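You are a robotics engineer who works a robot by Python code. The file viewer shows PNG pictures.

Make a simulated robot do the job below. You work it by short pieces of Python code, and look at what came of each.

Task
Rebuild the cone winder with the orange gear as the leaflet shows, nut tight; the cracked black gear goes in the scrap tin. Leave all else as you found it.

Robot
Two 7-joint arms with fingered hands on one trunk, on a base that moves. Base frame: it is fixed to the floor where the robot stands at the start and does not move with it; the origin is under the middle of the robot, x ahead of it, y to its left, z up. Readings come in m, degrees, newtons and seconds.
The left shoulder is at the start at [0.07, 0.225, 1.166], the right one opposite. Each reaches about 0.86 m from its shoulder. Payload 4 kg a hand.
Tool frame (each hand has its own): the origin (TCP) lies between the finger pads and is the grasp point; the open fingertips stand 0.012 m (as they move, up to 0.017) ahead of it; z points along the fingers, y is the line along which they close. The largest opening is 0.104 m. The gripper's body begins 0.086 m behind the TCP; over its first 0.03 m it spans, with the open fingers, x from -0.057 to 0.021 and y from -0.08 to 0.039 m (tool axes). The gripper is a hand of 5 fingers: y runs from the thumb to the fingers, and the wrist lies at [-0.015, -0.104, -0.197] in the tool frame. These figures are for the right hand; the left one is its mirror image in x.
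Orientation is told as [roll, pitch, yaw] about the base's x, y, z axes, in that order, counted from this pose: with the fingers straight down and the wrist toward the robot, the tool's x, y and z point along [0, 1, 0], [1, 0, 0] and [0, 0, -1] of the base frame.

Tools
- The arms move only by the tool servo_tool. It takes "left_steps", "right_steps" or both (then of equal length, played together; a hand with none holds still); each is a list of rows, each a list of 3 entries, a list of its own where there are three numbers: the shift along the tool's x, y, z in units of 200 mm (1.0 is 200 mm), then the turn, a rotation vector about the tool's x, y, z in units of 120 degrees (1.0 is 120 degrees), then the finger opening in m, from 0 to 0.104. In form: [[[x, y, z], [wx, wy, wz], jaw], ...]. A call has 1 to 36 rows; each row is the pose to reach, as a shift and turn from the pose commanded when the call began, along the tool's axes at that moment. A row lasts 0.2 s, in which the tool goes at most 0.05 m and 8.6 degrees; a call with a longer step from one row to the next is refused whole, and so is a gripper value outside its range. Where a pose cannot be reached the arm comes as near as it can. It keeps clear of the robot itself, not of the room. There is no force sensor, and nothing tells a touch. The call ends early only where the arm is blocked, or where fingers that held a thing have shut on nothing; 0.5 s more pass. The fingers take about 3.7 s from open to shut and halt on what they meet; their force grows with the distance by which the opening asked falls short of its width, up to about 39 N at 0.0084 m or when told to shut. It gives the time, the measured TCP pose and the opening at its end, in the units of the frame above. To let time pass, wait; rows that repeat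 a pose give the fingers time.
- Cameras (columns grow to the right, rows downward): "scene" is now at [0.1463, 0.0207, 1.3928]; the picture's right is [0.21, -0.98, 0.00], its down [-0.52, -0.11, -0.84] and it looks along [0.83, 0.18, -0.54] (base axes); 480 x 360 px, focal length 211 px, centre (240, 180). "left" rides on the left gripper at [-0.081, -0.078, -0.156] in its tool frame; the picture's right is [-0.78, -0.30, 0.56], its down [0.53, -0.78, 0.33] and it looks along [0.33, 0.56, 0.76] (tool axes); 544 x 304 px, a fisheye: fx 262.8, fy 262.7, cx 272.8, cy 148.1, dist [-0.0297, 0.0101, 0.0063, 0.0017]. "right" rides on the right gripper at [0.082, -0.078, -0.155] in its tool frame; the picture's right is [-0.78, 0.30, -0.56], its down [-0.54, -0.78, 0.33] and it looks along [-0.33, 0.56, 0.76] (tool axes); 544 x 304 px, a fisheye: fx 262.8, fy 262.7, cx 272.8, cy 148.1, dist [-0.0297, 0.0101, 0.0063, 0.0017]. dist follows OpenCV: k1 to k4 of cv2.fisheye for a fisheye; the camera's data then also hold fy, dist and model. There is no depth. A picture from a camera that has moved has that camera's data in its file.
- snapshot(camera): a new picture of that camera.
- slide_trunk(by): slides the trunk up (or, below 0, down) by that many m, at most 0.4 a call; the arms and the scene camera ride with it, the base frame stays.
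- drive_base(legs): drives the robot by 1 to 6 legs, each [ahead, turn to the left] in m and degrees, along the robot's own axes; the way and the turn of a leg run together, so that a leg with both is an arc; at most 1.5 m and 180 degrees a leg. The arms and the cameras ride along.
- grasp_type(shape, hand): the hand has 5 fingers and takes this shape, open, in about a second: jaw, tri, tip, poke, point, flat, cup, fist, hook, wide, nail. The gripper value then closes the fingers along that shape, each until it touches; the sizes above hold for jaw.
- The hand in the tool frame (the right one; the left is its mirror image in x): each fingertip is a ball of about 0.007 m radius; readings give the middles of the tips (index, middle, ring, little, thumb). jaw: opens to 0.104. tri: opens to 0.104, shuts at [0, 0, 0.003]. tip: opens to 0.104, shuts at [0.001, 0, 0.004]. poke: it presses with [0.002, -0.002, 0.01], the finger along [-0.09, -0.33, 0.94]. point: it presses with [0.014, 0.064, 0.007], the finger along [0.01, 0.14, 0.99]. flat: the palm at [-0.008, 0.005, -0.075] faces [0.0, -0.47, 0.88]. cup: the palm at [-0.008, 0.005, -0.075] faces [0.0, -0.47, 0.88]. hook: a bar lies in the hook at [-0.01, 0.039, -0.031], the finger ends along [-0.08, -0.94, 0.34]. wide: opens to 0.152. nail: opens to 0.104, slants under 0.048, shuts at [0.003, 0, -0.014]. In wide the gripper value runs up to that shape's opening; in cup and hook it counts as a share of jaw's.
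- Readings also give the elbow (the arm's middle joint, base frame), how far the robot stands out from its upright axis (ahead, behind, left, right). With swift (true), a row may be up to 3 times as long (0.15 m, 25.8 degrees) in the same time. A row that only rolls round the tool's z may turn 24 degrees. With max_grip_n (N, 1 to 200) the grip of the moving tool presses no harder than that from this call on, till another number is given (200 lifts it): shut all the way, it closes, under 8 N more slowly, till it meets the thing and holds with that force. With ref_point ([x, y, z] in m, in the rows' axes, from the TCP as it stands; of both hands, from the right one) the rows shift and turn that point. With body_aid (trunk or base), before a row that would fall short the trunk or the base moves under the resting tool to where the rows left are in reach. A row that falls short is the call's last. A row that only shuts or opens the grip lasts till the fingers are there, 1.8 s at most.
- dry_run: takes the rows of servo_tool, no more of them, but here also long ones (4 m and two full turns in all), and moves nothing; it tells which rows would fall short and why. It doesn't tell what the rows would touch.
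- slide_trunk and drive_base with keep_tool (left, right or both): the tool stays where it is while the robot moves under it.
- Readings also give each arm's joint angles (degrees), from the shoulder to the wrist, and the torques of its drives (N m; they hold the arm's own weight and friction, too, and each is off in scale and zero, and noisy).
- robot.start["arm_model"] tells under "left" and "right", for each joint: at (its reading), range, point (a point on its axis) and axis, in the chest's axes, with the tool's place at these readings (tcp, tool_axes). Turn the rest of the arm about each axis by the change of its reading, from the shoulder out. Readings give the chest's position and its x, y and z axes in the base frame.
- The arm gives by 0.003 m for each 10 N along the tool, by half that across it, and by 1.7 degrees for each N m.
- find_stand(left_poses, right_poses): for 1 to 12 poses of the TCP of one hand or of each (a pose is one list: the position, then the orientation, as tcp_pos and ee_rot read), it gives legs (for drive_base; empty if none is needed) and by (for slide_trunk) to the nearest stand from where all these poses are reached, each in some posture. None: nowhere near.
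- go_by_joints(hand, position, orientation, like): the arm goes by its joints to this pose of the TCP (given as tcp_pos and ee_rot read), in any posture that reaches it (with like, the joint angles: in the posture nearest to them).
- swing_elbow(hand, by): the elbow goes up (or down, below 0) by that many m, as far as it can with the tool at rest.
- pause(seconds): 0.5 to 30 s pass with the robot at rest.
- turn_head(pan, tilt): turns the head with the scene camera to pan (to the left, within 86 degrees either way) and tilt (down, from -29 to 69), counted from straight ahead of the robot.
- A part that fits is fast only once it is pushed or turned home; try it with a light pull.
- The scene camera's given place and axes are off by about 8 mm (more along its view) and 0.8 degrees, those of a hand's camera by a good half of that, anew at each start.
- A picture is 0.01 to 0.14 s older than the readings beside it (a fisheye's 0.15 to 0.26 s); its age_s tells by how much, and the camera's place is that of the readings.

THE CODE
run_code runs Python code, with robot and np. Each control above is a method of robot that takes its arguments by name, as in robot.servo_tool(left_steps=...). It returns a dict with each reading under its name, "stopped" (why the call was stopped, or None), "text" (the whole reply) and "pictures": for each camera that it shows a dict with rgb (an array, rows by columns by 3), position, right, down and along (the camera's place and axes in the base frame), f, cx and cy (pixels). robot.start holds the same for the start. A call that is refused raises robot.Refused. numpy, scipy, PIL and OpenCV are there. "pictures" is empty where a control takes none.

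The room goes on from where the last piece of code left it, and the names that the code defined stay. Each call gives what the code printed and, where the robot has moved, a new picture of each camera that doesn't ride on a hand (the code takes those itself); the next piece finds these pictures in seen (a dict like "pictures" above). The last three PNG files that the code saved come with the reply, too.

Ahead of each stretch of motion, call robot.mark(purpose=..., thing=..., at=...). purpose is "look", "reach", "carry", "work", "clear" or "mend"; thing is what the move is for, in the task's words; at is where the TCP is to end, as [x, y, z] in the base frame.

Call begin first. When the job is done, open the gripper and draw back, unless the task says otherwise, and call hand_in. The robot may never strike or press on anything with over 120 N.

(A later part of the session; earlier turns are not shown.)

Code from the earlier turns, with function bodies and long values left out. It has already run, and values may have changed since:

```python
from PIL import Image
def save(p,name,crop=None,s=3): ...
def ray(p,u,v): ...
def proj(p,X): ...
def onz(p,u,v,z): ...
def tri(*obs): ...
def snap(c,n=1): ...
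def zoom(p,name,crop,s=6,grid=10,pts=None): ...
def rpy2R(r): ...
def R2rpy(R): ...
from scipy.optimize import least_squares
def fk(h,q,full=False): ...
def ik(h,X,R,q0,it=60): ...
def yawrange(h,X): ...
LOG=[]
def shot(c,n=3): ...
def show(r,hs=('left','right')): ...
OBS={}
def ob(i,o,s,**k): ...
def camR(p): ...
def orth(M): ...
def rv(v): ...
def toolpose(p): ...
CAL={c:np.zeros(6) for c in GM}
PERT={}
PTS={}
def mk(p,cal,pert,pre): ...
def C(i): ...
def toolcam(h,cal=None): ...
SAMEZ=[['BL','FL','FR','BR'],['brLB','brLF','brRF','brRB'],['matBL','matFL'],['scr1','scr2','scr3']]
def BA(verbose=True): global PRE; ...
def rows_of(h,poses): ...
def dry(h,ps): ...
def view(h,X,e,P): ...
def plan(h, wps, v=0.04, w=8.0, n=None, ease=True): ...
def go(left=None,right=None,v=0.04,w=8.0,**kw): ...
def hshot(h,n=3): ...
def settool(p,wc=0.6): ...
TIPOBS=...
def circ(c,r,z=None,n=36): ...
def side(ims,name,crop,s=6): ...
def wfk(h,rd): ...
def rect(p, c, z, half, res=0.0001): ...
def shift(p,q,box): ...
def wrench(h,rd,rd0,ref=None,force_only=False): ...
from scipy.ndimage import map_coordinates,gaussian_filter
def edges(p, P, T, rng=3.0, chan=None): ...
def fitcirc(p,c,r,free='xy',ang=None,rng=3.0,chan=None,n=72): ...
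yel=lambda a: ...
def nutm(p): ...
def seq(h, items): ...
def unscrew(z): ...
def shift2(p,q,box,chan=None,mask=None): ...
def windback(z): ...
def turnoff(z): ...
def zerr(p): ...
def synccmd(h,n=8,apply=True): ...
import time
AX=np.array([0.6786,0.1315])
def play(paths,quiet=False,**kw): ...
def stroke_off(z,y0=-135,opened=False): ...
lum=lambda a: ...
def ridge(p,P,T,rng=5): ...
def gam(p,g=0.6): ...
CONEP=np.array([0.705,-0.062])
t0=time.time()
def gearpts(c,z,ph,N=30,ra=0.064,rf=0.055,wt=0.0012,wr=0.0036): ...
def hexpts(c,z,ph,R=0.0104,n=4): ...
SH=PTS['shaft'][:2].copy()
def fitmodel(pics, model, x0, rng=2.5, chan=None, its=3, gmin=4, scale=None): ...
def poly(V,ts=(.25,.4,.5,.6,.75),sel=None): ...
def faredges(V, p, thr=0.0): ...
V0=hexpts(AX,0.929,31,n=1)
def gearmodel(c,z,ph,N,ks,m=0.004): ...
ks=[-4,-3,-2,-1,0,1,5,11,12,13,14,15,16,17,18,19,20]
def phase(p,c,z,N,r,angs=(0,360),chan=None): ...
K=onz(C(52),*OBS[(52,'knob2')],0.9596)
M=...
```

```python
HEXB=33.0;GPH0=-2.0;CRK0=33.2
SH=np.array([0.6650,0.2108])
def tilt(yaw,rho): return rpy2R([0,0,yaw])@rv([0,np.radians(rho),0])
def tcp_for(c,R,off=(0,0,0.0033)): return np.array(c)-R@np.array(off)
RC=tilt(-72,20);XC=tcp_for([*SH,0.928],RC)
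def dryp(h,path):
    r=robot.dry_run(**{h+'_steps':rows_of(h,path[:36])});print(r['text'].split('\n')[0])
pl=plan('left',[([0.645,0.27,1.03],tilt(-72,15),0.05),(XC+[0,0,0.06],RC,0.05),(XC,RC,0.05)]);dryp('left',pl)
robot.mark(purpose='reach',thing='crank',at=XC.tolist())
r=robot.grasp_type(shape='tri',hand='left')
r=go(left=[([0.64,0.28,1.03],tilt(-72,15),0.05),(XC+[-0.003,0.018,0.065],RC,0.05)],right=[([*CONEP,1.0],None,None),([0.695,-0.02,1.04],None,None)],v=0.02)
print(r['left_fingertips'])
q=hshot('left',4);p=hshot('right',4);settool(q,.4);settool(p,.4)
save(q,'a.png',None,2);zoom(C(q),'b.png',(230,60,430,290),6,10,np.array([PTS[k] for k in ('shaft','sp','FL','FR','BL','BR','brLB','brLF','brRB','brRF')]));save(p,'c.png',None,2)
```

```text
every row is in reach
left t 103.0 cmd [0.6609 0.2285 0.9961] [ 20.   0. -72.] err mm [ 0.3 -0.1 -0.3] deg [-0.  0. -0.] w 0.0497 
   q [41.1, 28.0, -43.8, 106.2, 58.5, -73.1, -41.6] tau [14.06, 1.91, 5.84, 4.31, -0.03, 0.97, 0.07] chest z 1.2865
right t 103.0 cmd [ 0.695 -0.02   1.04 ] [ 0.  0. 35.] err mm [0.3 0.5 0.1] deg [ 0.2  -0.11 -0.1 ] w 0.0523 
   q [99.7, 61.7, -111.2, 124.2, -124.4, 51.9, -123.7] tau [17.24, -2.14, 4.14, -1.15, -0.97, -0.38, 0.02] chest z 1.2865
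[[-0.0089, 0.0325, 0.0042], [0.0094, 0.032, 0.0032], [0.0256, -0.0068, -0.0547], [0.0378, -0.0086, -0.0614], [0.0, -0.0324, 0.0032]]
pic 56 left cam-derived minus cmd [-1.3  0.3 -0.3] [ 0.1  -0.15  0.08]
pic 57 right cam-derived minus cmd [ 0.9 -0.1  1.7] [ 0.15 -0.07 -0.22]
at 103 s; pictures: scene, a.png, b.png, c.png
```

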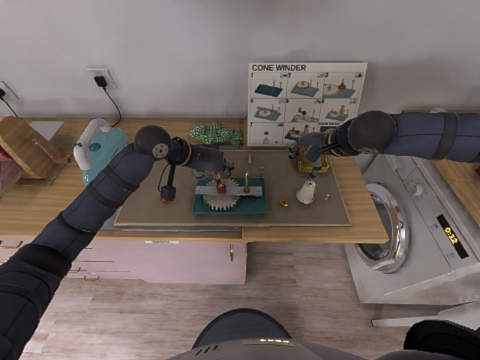

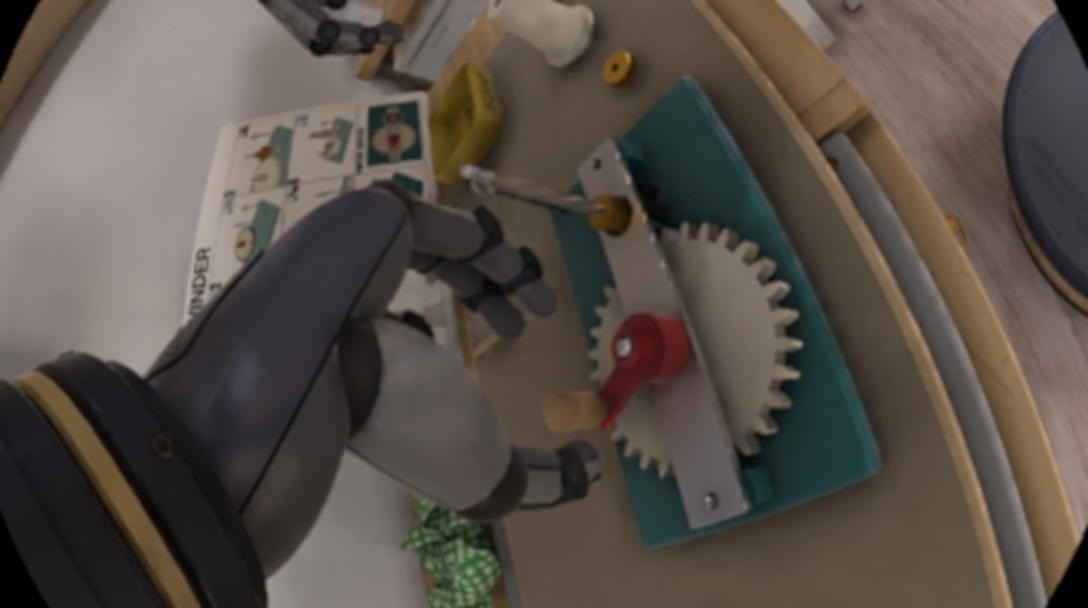

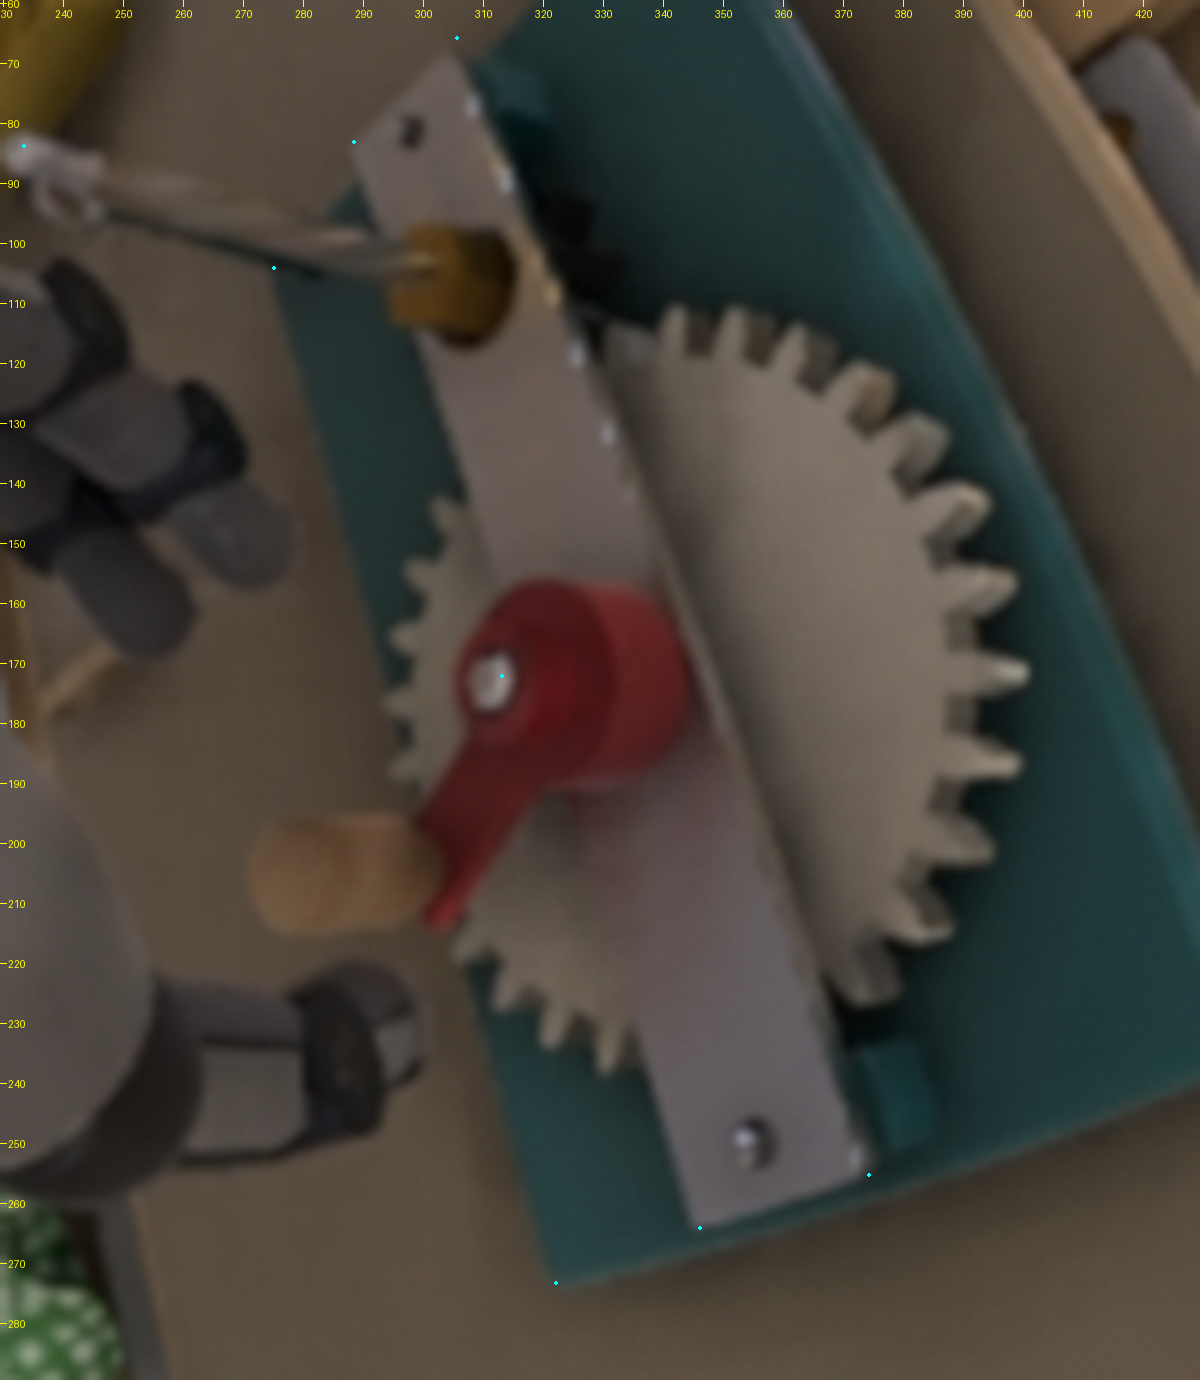

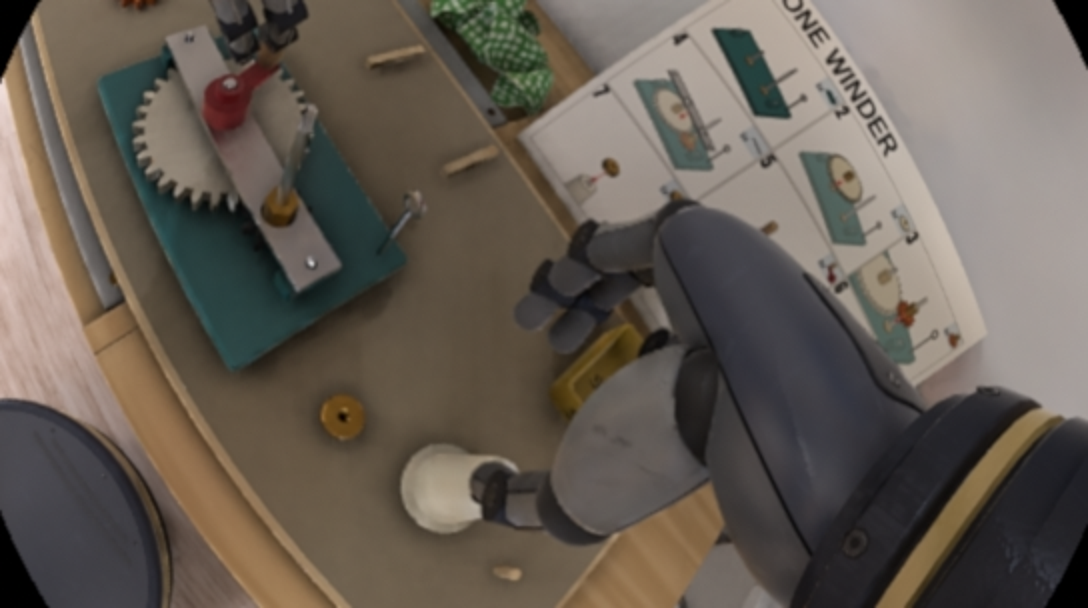

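```python
ob(56,(230,60),6,shaft=(491,681),brRB=(351,152),brRF=(450,47),brLB=(693,1229),brLF=(866,1177),BL=(552,1285),pinL=(752,1142),pinR=(409,131))
TIPOBS+=[('left',np.array([-0.0087,0.032,0.0038]),(230+248/6-.5,60+544/6-.5),.7),('left',np.array([0.009,0.032,0.0036]),(230+148/6-.5,60+614/6-.5),.7)]
BA(False);print(CAL,PERT[56],PTS['shaft'])
r=go(left=[(XC+[0,0.002,0.035],RC,0.048),(XC,RC,0.048)],v=0.018)
q=hshot('left',4);p=hshot('right',4);settool(q,.4)
M=np.vstack([circ(SH,.0155,0.919),circ(SH,.0155,0.936),[[*SH,0.9448]]])
zoom(C(q),'a.png',(210,130,340,260),8,10,M);side([p],'b.png',(60,0,180,100),9)
```

```text
res 2 FR [0.  1.5]
res 2 knob [-0.4  1.3]
res 5 BR [-1.1  0.5]
res 8 FR [-0.7  1.2]
res 21 FR [1.2 0.3]
res 44 BR [0.4 2. ]
res 48 BR [ 0.2 -1.5]
{'right': array([-0.007 ,  0.0026, -0.0025,  0.0068, -0.0006, -0.0067]), 'left': array([ 0.0007, -0.0027,  0.0031, -0.008 , -0.0011,  0.0068]), 'scene': array([-0.0056,  0.0051,  0.0011, -0.0044, -0.0101,  0.0009])} [-0.0007 -0.0004 -0.0001 -0.0001  0.0003 -0.0013] [0.6651 0.2112 0.9452]
left t 104.4 cmd [0.6639 0.2105 0.9311] [ 20.   0. -72.] err mm [ 1.  -1.5  0.3] deg [-0.25 -0.19  0.  ] w 0.0487 
   q [36.2, 25.5, -47.5, 100.8, 53.6, -65.5, -44.7] tau [12.46, 0.84, 4.19, 3.83, -0.03, 0.51, -0.02] chest z 1.2866
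pic 58 left cam-derived minus cmd [-0.8 -0.7  0.4] [-0.14 -0.24 -0.02]
pic 59 right cam-derived minus cmd [ 0.9 -0.5  1.6] [ 0.15 -0.08 -0.22]
at 104 s; pictures: scene, a.png, b.png
```

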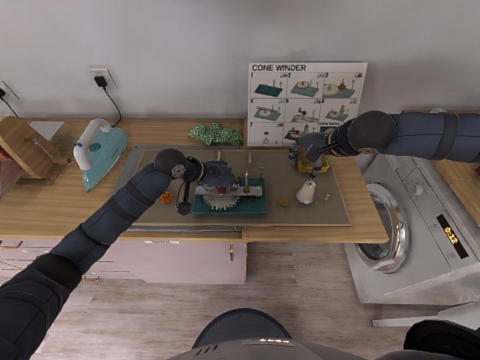

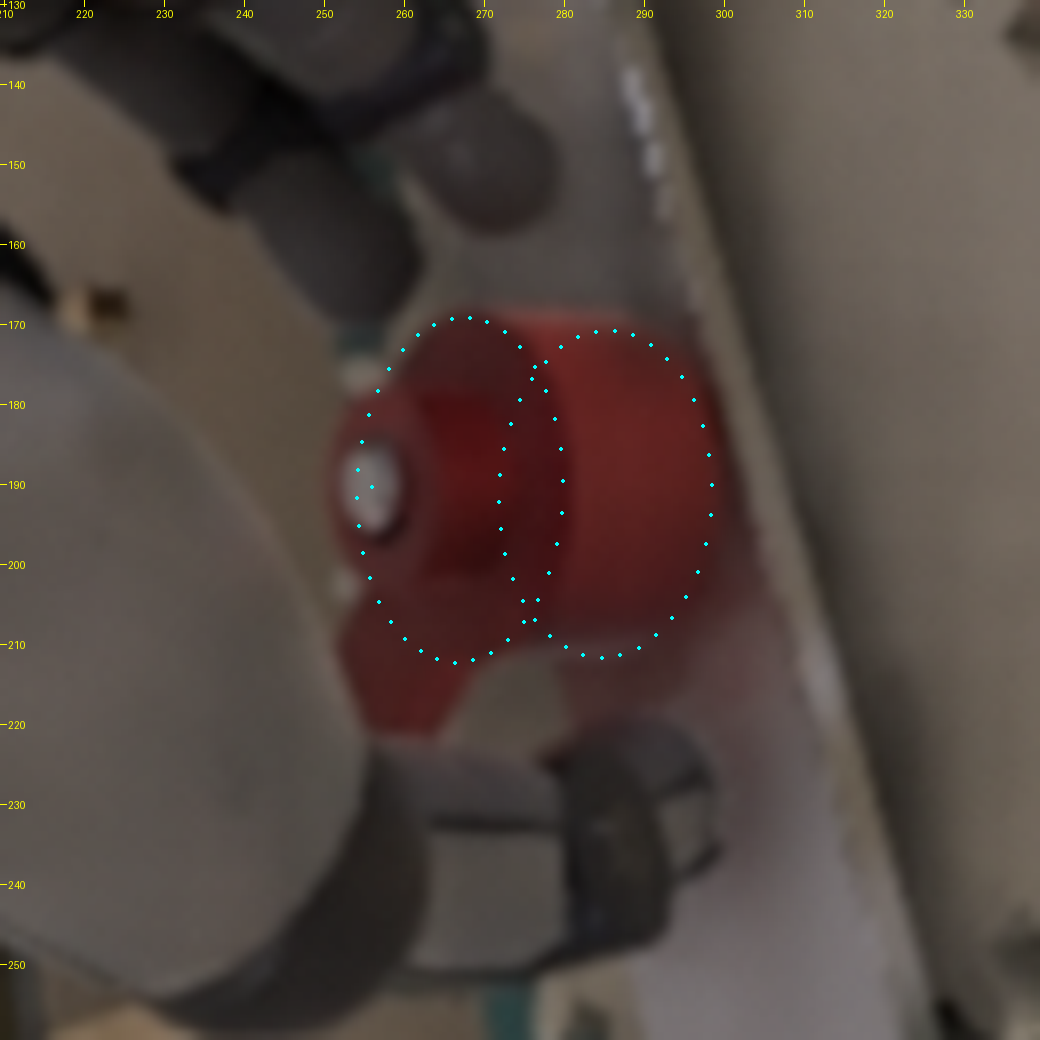

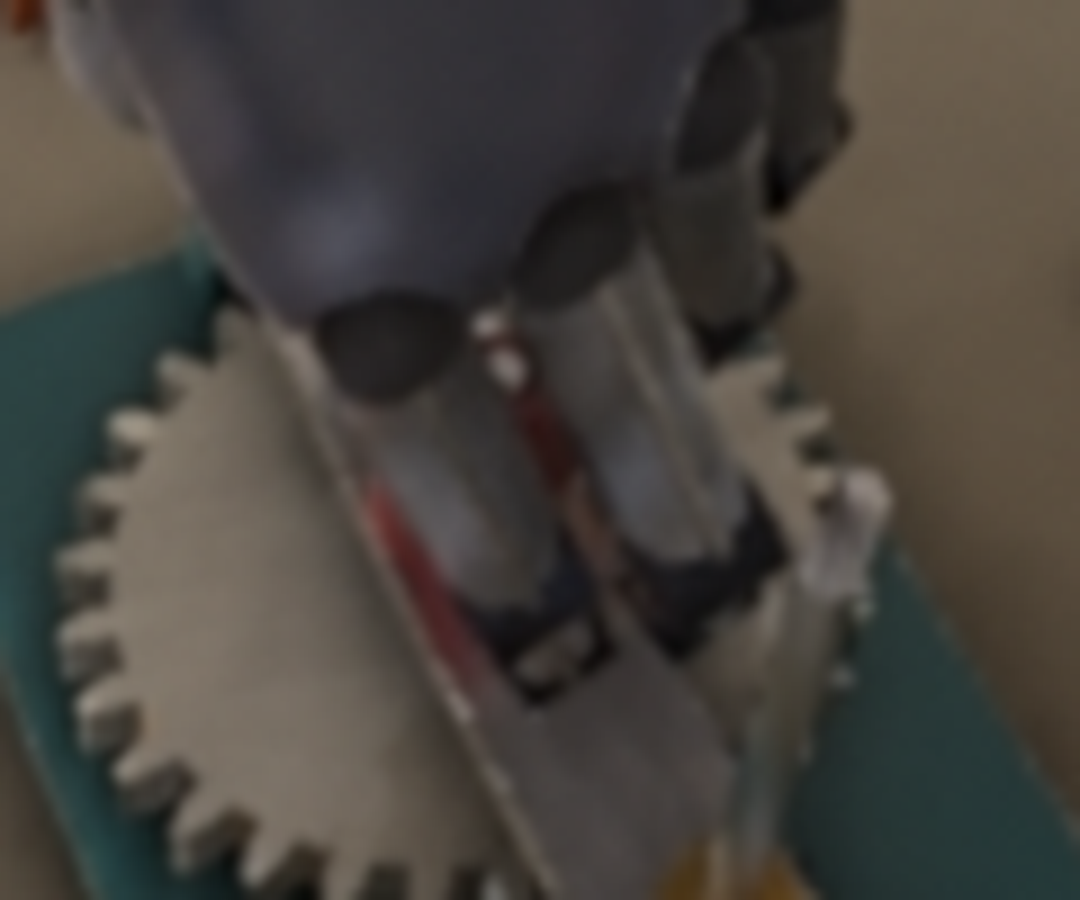

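```python
CRKPRE=q
r=go(left=[(None,None,0.018)],max_grip_n=18);print(r['left_fingertips'])
CRK0P=hshot('left',4)
robot.mark(purpose='work',thing='crank',at=(XC+[0,0,0.036]).tolist())
r=go(left=[(XC+[0,0,0.036],None,None)],v=0.008);print(r['left_fingertips'])
CRK1P=hshot('left',4);p=hshot('right',4)
side([CRKPRE,CRK0P,CRK1P],'a.png',(230,140,360,250),4);side([p],'b.png',(60,0,180,100),9);save(CRK1P,'c.png',None,2)
```

```text
left t 105.9 cmd [0.6639 0.2105 0.9311] [ 20.   0. -72.] err mm [ 0.7  0.1 -0.9] deg [-0.25 -0.19  0.  ] w 0.0262 
   q [36.2, 25.5, -47.4, 100.8, 53.6, -65.5, -44.8] tau [13.04, 0.45, 4.36, 4.52, 0.22, 0.66, 0.13] chest z 1.2865
[[-0.0079, 0.0179, 0.0027], [0.0092, 0.0189, 0.003], [0.0251, -0.0061, -0.0626], [0.0363, -0.0088, -0.0682], [-0.0003, -0.0203, 0.0016]]
pic 60 left cam-derived minus cmd [-1.3  1.4  1.2] [-0.16 -0.16  0.16]
left t 107.5 cmd [0.6639 0.2105 0.9671] [ 20.   0. -72.] err mm [ 0.1 -0.7 -1.1] deg [-0.06 -0.13 -0.2 ] w 0.0264 
   q [39.1, 25.7, -46.4, 103.9, 55.0, -69.9, -41.8] tau [14.89, 0.44, 5.65, 4.41, 0.04, 0.9, 0.09] chest z 1.2865
[[-0.0087, 0.0195, 0.0029], [0.0089, 0.0198, 0.0034], [0.0253, -0.0041, -0.0663], [0.0366, -0.0054, -0.0714], [-0.0003, -0.0203, 0.0016]]
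pic 61 left cam-derived minus cmd [-0.6  0.3 -1.4] [-0.   -0.07 -0.01]
pic 62 right cam-derived minus cmd [ 1.3 -0.4  1.3] [ 0.15 -0.05 -0.22]
at 108 s; pictures: scene, a.png, b.png, c.png
```

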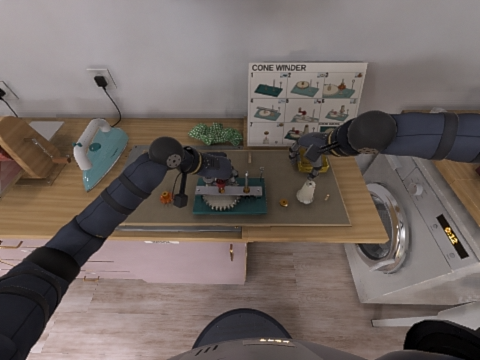

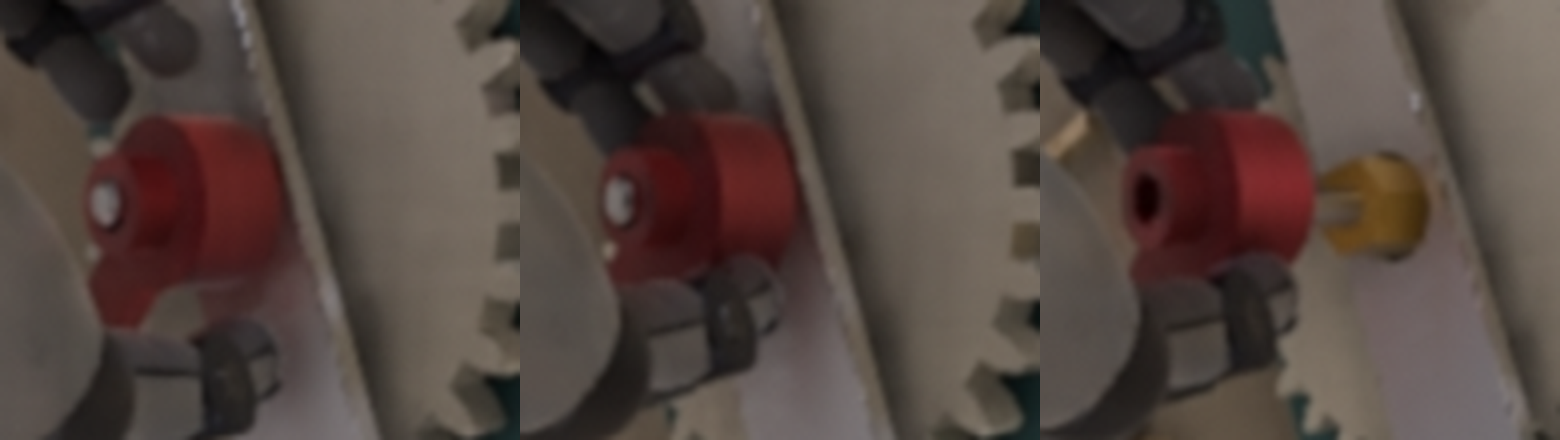

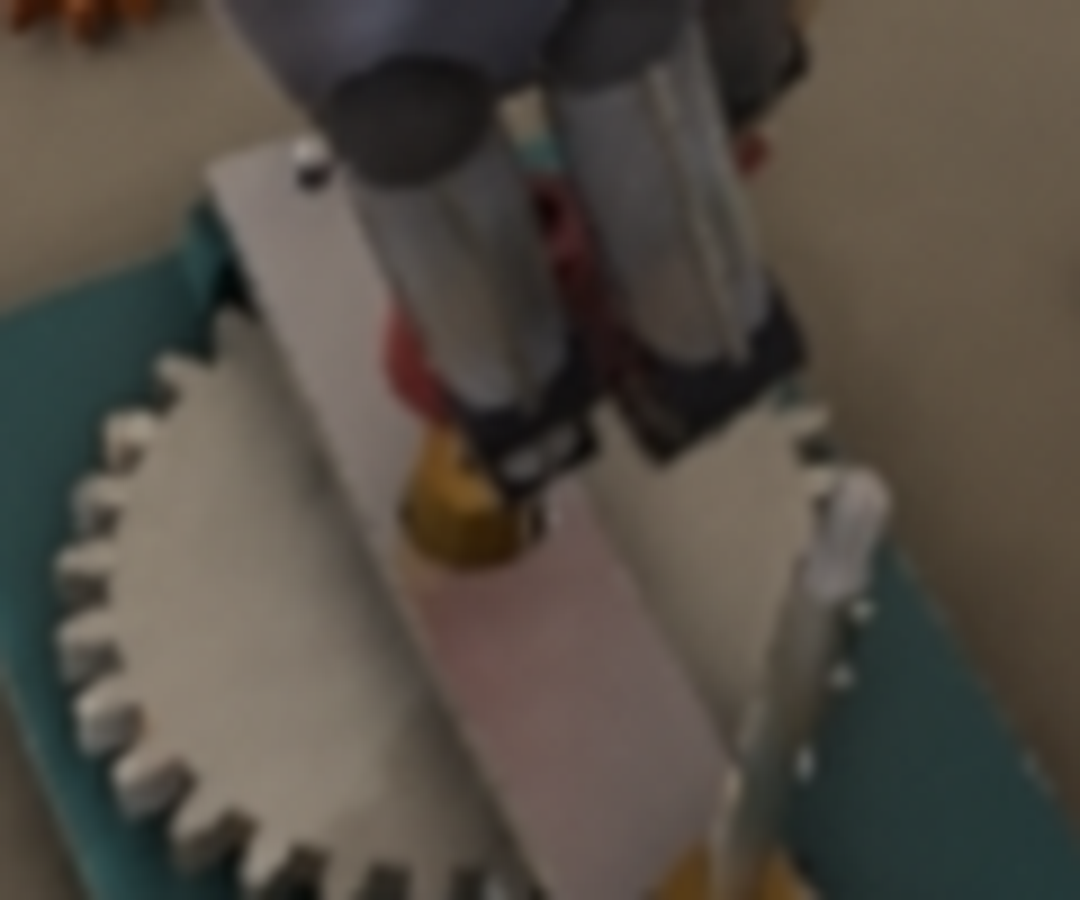

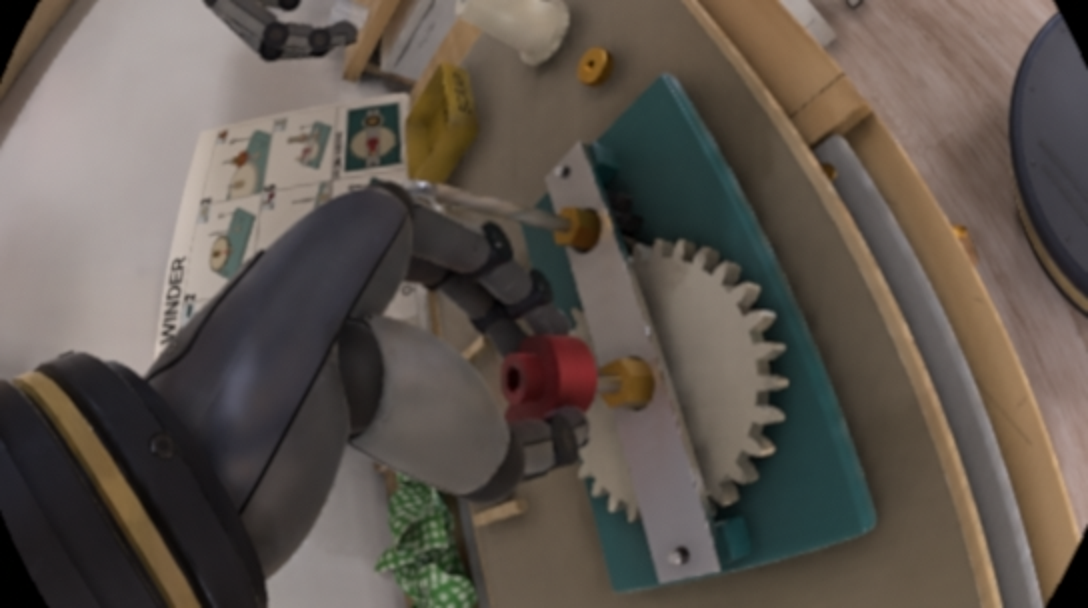

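```python
BRC=np.mean([PTS[k] for k in ('brLB','brLF','brRF','brRB')],0);d=(PTS['brLB']+PTS['brLF']-PTS['brRB']-PTS['brRF']);BRY=np.degrees(np.arctan2(-d[0],d[1]));print(BRC,BRY,np.linalg.norm(d)/2)
TH=np.radians(BRY);EX=np.array([np.cos(TH),np.sin(TH),0]);EY=np.array([-np.sin(TH),np.cos(TH),0])
print([(k,((np.r_[v,0]-BRC)@EX).round(4),((np.r_[v,0]-BRC)@EY).round(4)) for k,v in (('ax',AX),('sh',SH),('pl',PTS['pinL'][:2]),('pr',PTS['pinR'][:2]))])
GB=BRC+0.013*EY
LW=np.array([0.575,0.545,1.03])
robot.mark(purpose='carry',thing='crank',at=LW.tolist())
r=go(left=[(XC+[-0.005,0.03,0.065],None,None),([0.62,0.38,1.025],None,None)],v=0.03,quiet=True)
robot.mark(purpose='reach',thing='bridge',at=[*GB[:2],0.92])
r=go(left=[(LW,None,None)],right=[([0.685,0.05,1.06],28,0.05),([0.672,0.17,1.055],14,0.05),([*(GB+0.005*EY)[:2],1.02],BRY,0.05),([*GB[:2],0.975],BRY,0.05)],v=0.03)
p=hshot('right',5);q=hshot('left',4);settool(p,.4)
zoom(C(p),'a.png',(100,80,330,304),5,10,np.array([PTS[k] for k in ('shaft','sp','FL','FR','BL','BR','brLB','brLF','brRB','brRF')]));save(q,'b.png',None,2);save(p,'c.png',None,2)
```

```text
[0.669 0.189 0.917] 9.64333221097938 0.21536874687473448
[('ax', np.float64(-0.0002), np.float64(-0.0583)), ('sh', np.float64(-0.0003), np.float64(0.0221)), ('pl', np.float64(-0.0002), np.float64(0.0974)), ('pr', np.float64(-0.0001), np.float64(-0.0978))]
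left t 112.2 cmd [0.575 0.545 1.03 ] [ 20.   0. -72.] err mm [-1.1  0.2 -2. ] deg [-0.19 -0.06 -0.  ] w 0.0263 
   q [28.8, 61.7, -17.4, 91.5, 97.8, -78.0, -83.6] tau [11.94, 10.26, 6.92, 2.75, 0.46, 0.52, 0.04] chest z 1.2862
right t 112.2 cmd [0.6668 0.2019 0.975 ] [0.  0.  9.6] err mm [ 1.5  1.  -0.2] deg [-0.25  0.26 -0.04] w 0.0499 
   q [88.8, 11.9, -109.1, 100.1, -132.3, 77.9, -75.0] tau [23.56, -0.93, 4.12, -1.04, -1.32, 0.43, 0.07] chest z 1.2862
pic 63 right cam-derived minus cmd [ 1.7  0.6 -1.7] [-0.28  0.16 -0.04]
pic 64 left cam-derived minus cmd [-1.6  1.   0.2] [-0.06 -0.14 -0.  ]
at 112 s; pictures: scene, a.png, b.png, c.png
```

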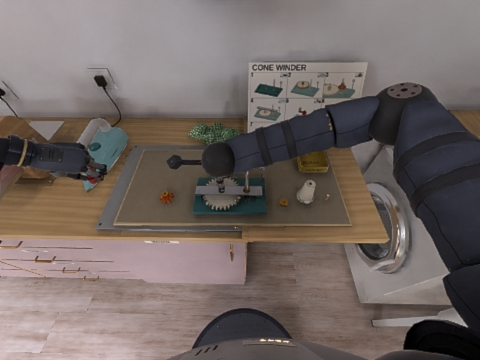

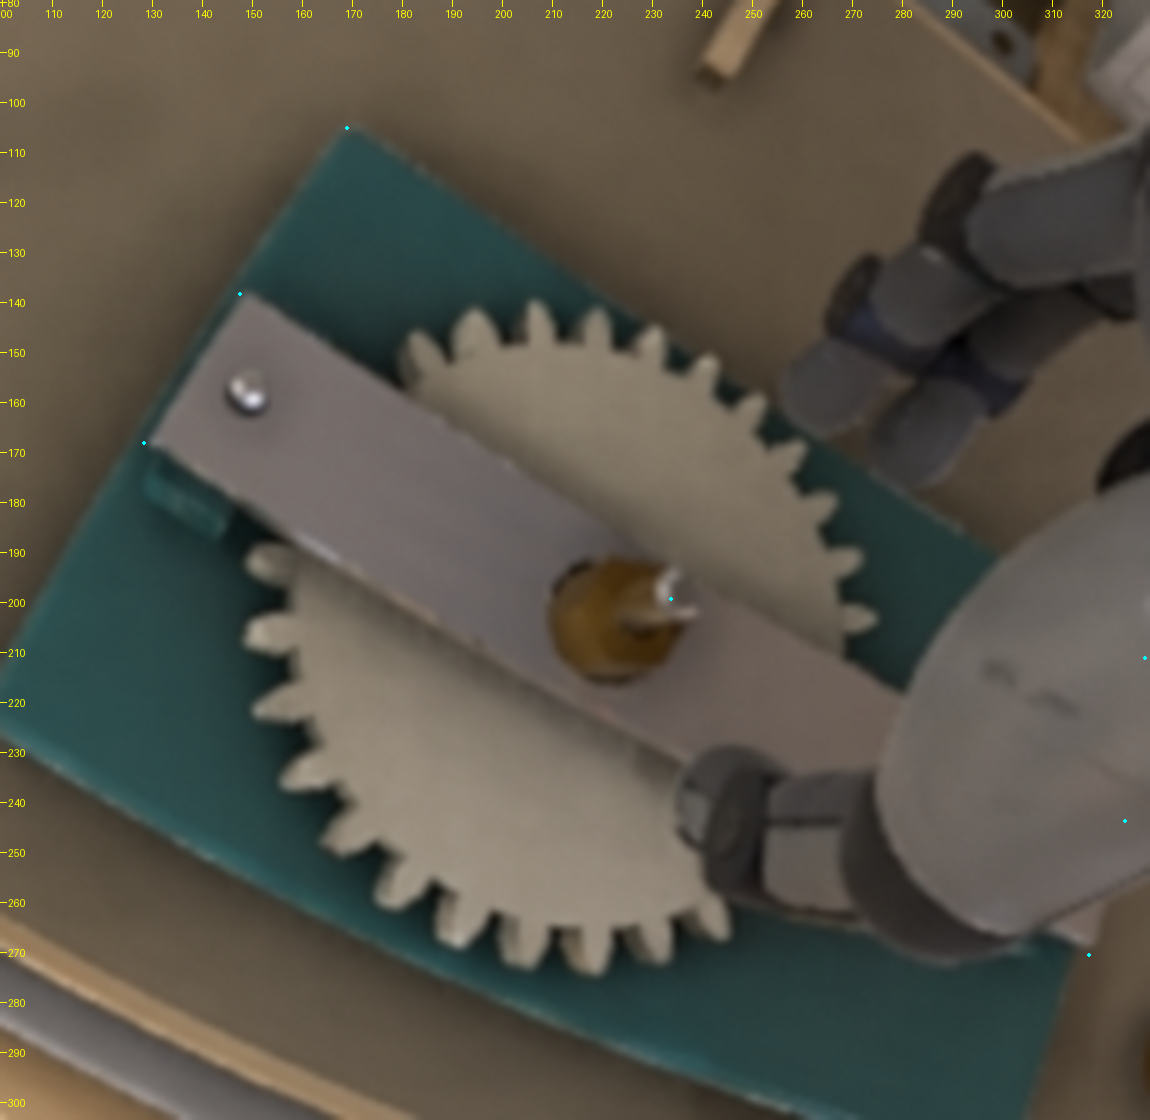

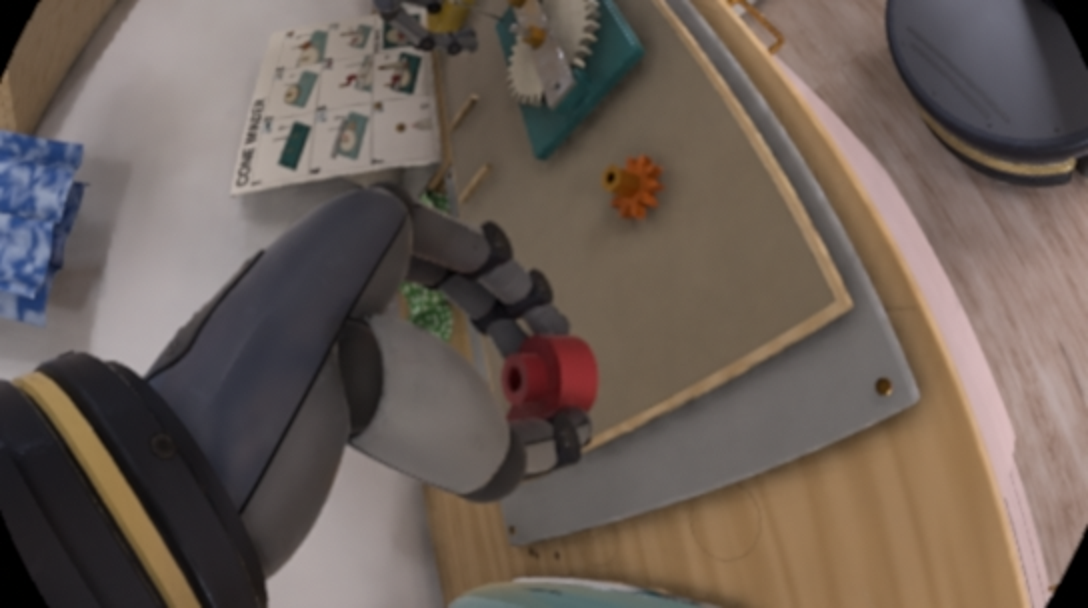

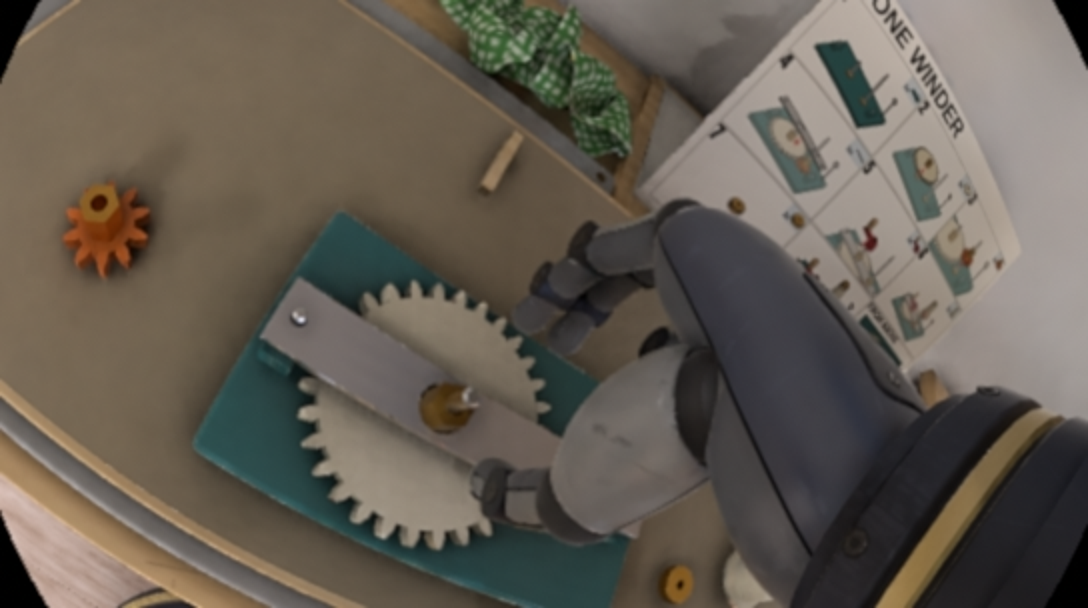

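```python
r=play({'right':seq('right',[([([*GB[:2],0.928],None,0.041)],dict(v=0.016,ease=False)),([([*GB[:2],0.9195],None,0.041)],dict(v=0.005))])});print(r['right_fingertips'])
p=hshot('right',5);print(zerr(p));settool(p,.2);BRPRE=p
s=shot('scene',4);q=hshot('left',4)
zoom(C(p),'a.png',(130,90,330,280),6,10,np.array([PTS[k] for k in ('shaft','sp','FL','FR','BL','BR','brLB','brLF','brRB','brRF')]));side([s],'b.png',(180,140,280,220),10);side([q],'c.png',(220,0,330,85),9)
```

```text
right t 113.5 cmd [0.6668 0.2019 0.9195] [0.  0.  9.6] err mm [ 0.4 -0.5  0.4] deg [-0.13  0.18 -0.04] w 0.0408 
   q [83.6, 10.6, -112.7, 96.3, -138.0, 74.5, -72.6] tau [20.73, -1.83, 2.91, -0.99, -0.94, 0.37, 0.06] chest z 1.2863
[[0.0079, 0.0275, 0.0039], [-0.0083, 0.0273, 0.0037], [-0.0257, -0.0067, -0.0556], [-0.0361, -0.0076, -0.0623], [0.0, -0.0296, 0.0029]]
pic 65 right cam-derived minus cmd [ 0.3 -1.9  1.4] [-0.2   0.07 -0.03]
0.0013252293941760085
pic 67 left cam-derived minus cmd [-1.8  0.8  0.5] [-0.02 -0.16  0.01]
at 114 s; pictures: scene, a.png, b.png, c.png
```

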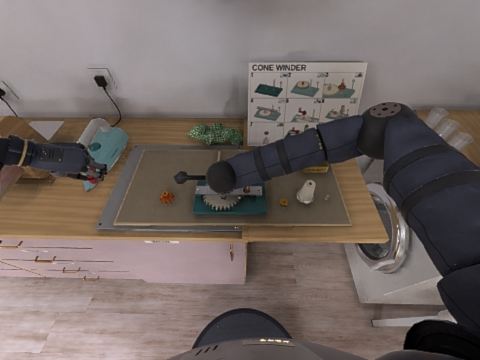

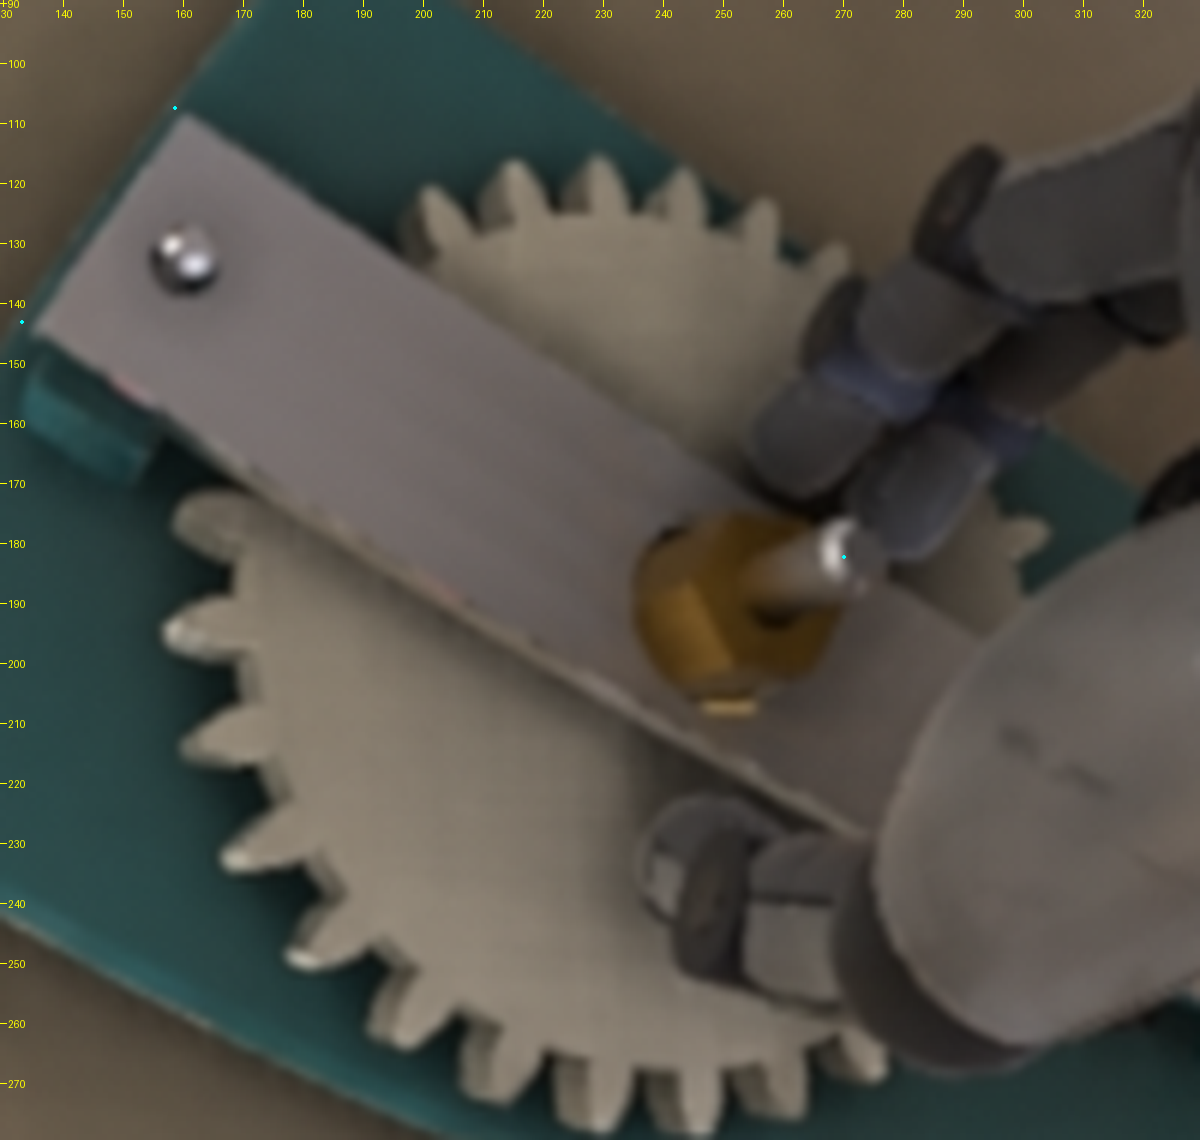

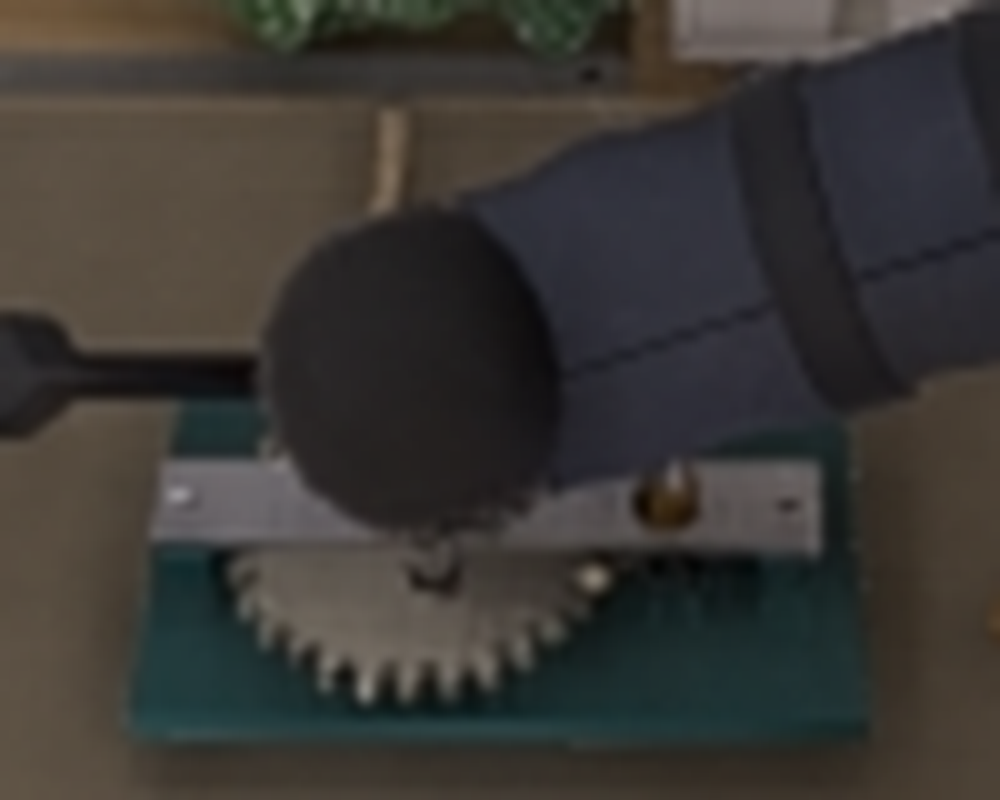

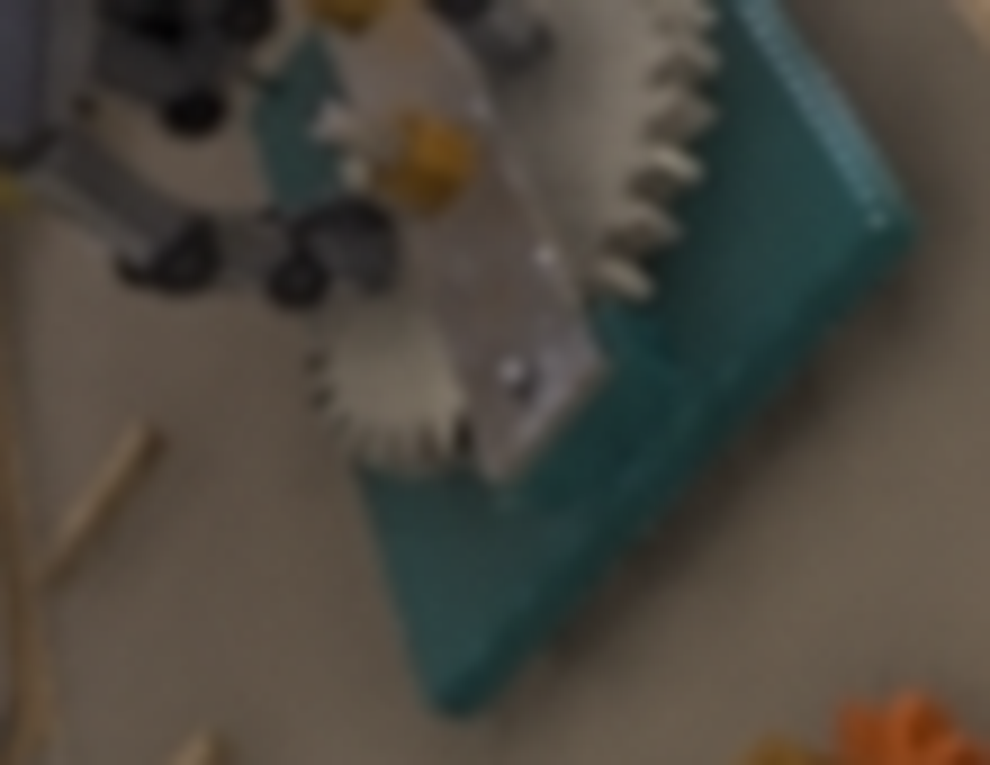

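```python
r=go(right=[(None,None,0.018)],max_grip_n=20);print(r['right_fingertips'])
BR0=hshot('right',4);print(zerr(BR0))
robot.mark(purpose='work',thing='bridge',at=[*GB[:2],1.035])
r=go(right=[([*GB[:2],0.9285],None,None)],v=0.003);print(r['right_fingertips'])
BR1=hshot('right',4);print(zerr(BR1));s=shot('scene',4);q=hshot('left',4)
side([BR0,BR1],'a.png',(125,95,305,260),4);side([LOG[66],s],'b.png',(180,160,280,220),7);side([LOG[67],q],'c.png',(220,0,330,85),7)
```

```text
right t 114.4 cmd [0.6668 0.2019 0.9195] [0.  0.  9.6] err mm [ 0.3 -0.3  0.5] deg [-0.13  0.18  0.06] w 0.029 
   q [83.6, 10.6, -112.7, 96.3, -137.9, 74.5, -72.6] tau [21.15, -0.94, 3.1, -0.81, -0.6, 0.3, -0.02] chest z 1.2862
[[0.009, 0.0216, 0.0042], [-0.0084, 0.0219, 0.0033], [-0.0245, -0.0071, -0.06], [-0.0363, -0.0085, -0.0646], [-0.0005, -0.0187, 0.0021]]
pic 68 right cam-derived minus cmd [ 0.3 -1.8  1.6] [-0.19  0.13 -0.02]
0.0013186107973301997
right t 115.6 cmd [0.6668 0.2019 0.9285] [0.  0.  9.6] err mm [ 0.4  0.3 -1.4] deg [-0.25  0.26 -0.14] w 0.0213 
   q [84.2, 10.7, -112.3, 96.8, -137.2, 75.0, -72.8] tau [25.05, -1.81, 4.55, -0.47, -1.35, 0.55, 0.04] chest z 1.2861
[[0.0073, 0.0164, 0.0027], [-0.0094, 0.0185, 0.0028], [-0.0248, -0.0048, -0.0651], [-0.0369, -0.0059, -0.0706], [-0.0002, -0.0131, 0.0016]]
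pic 69 right cam-derived minus cmd [-0.7  0.3 -1.6] [-0.26  0.27 -0.18]
-0.0015714785487784821
pic 71 left cam-derived minus cmd [-1.2  1.1  0.1] [-0.04 -0.12  0.01]
at 116 s; pictures: scene, a.png, b.png, c.png
```

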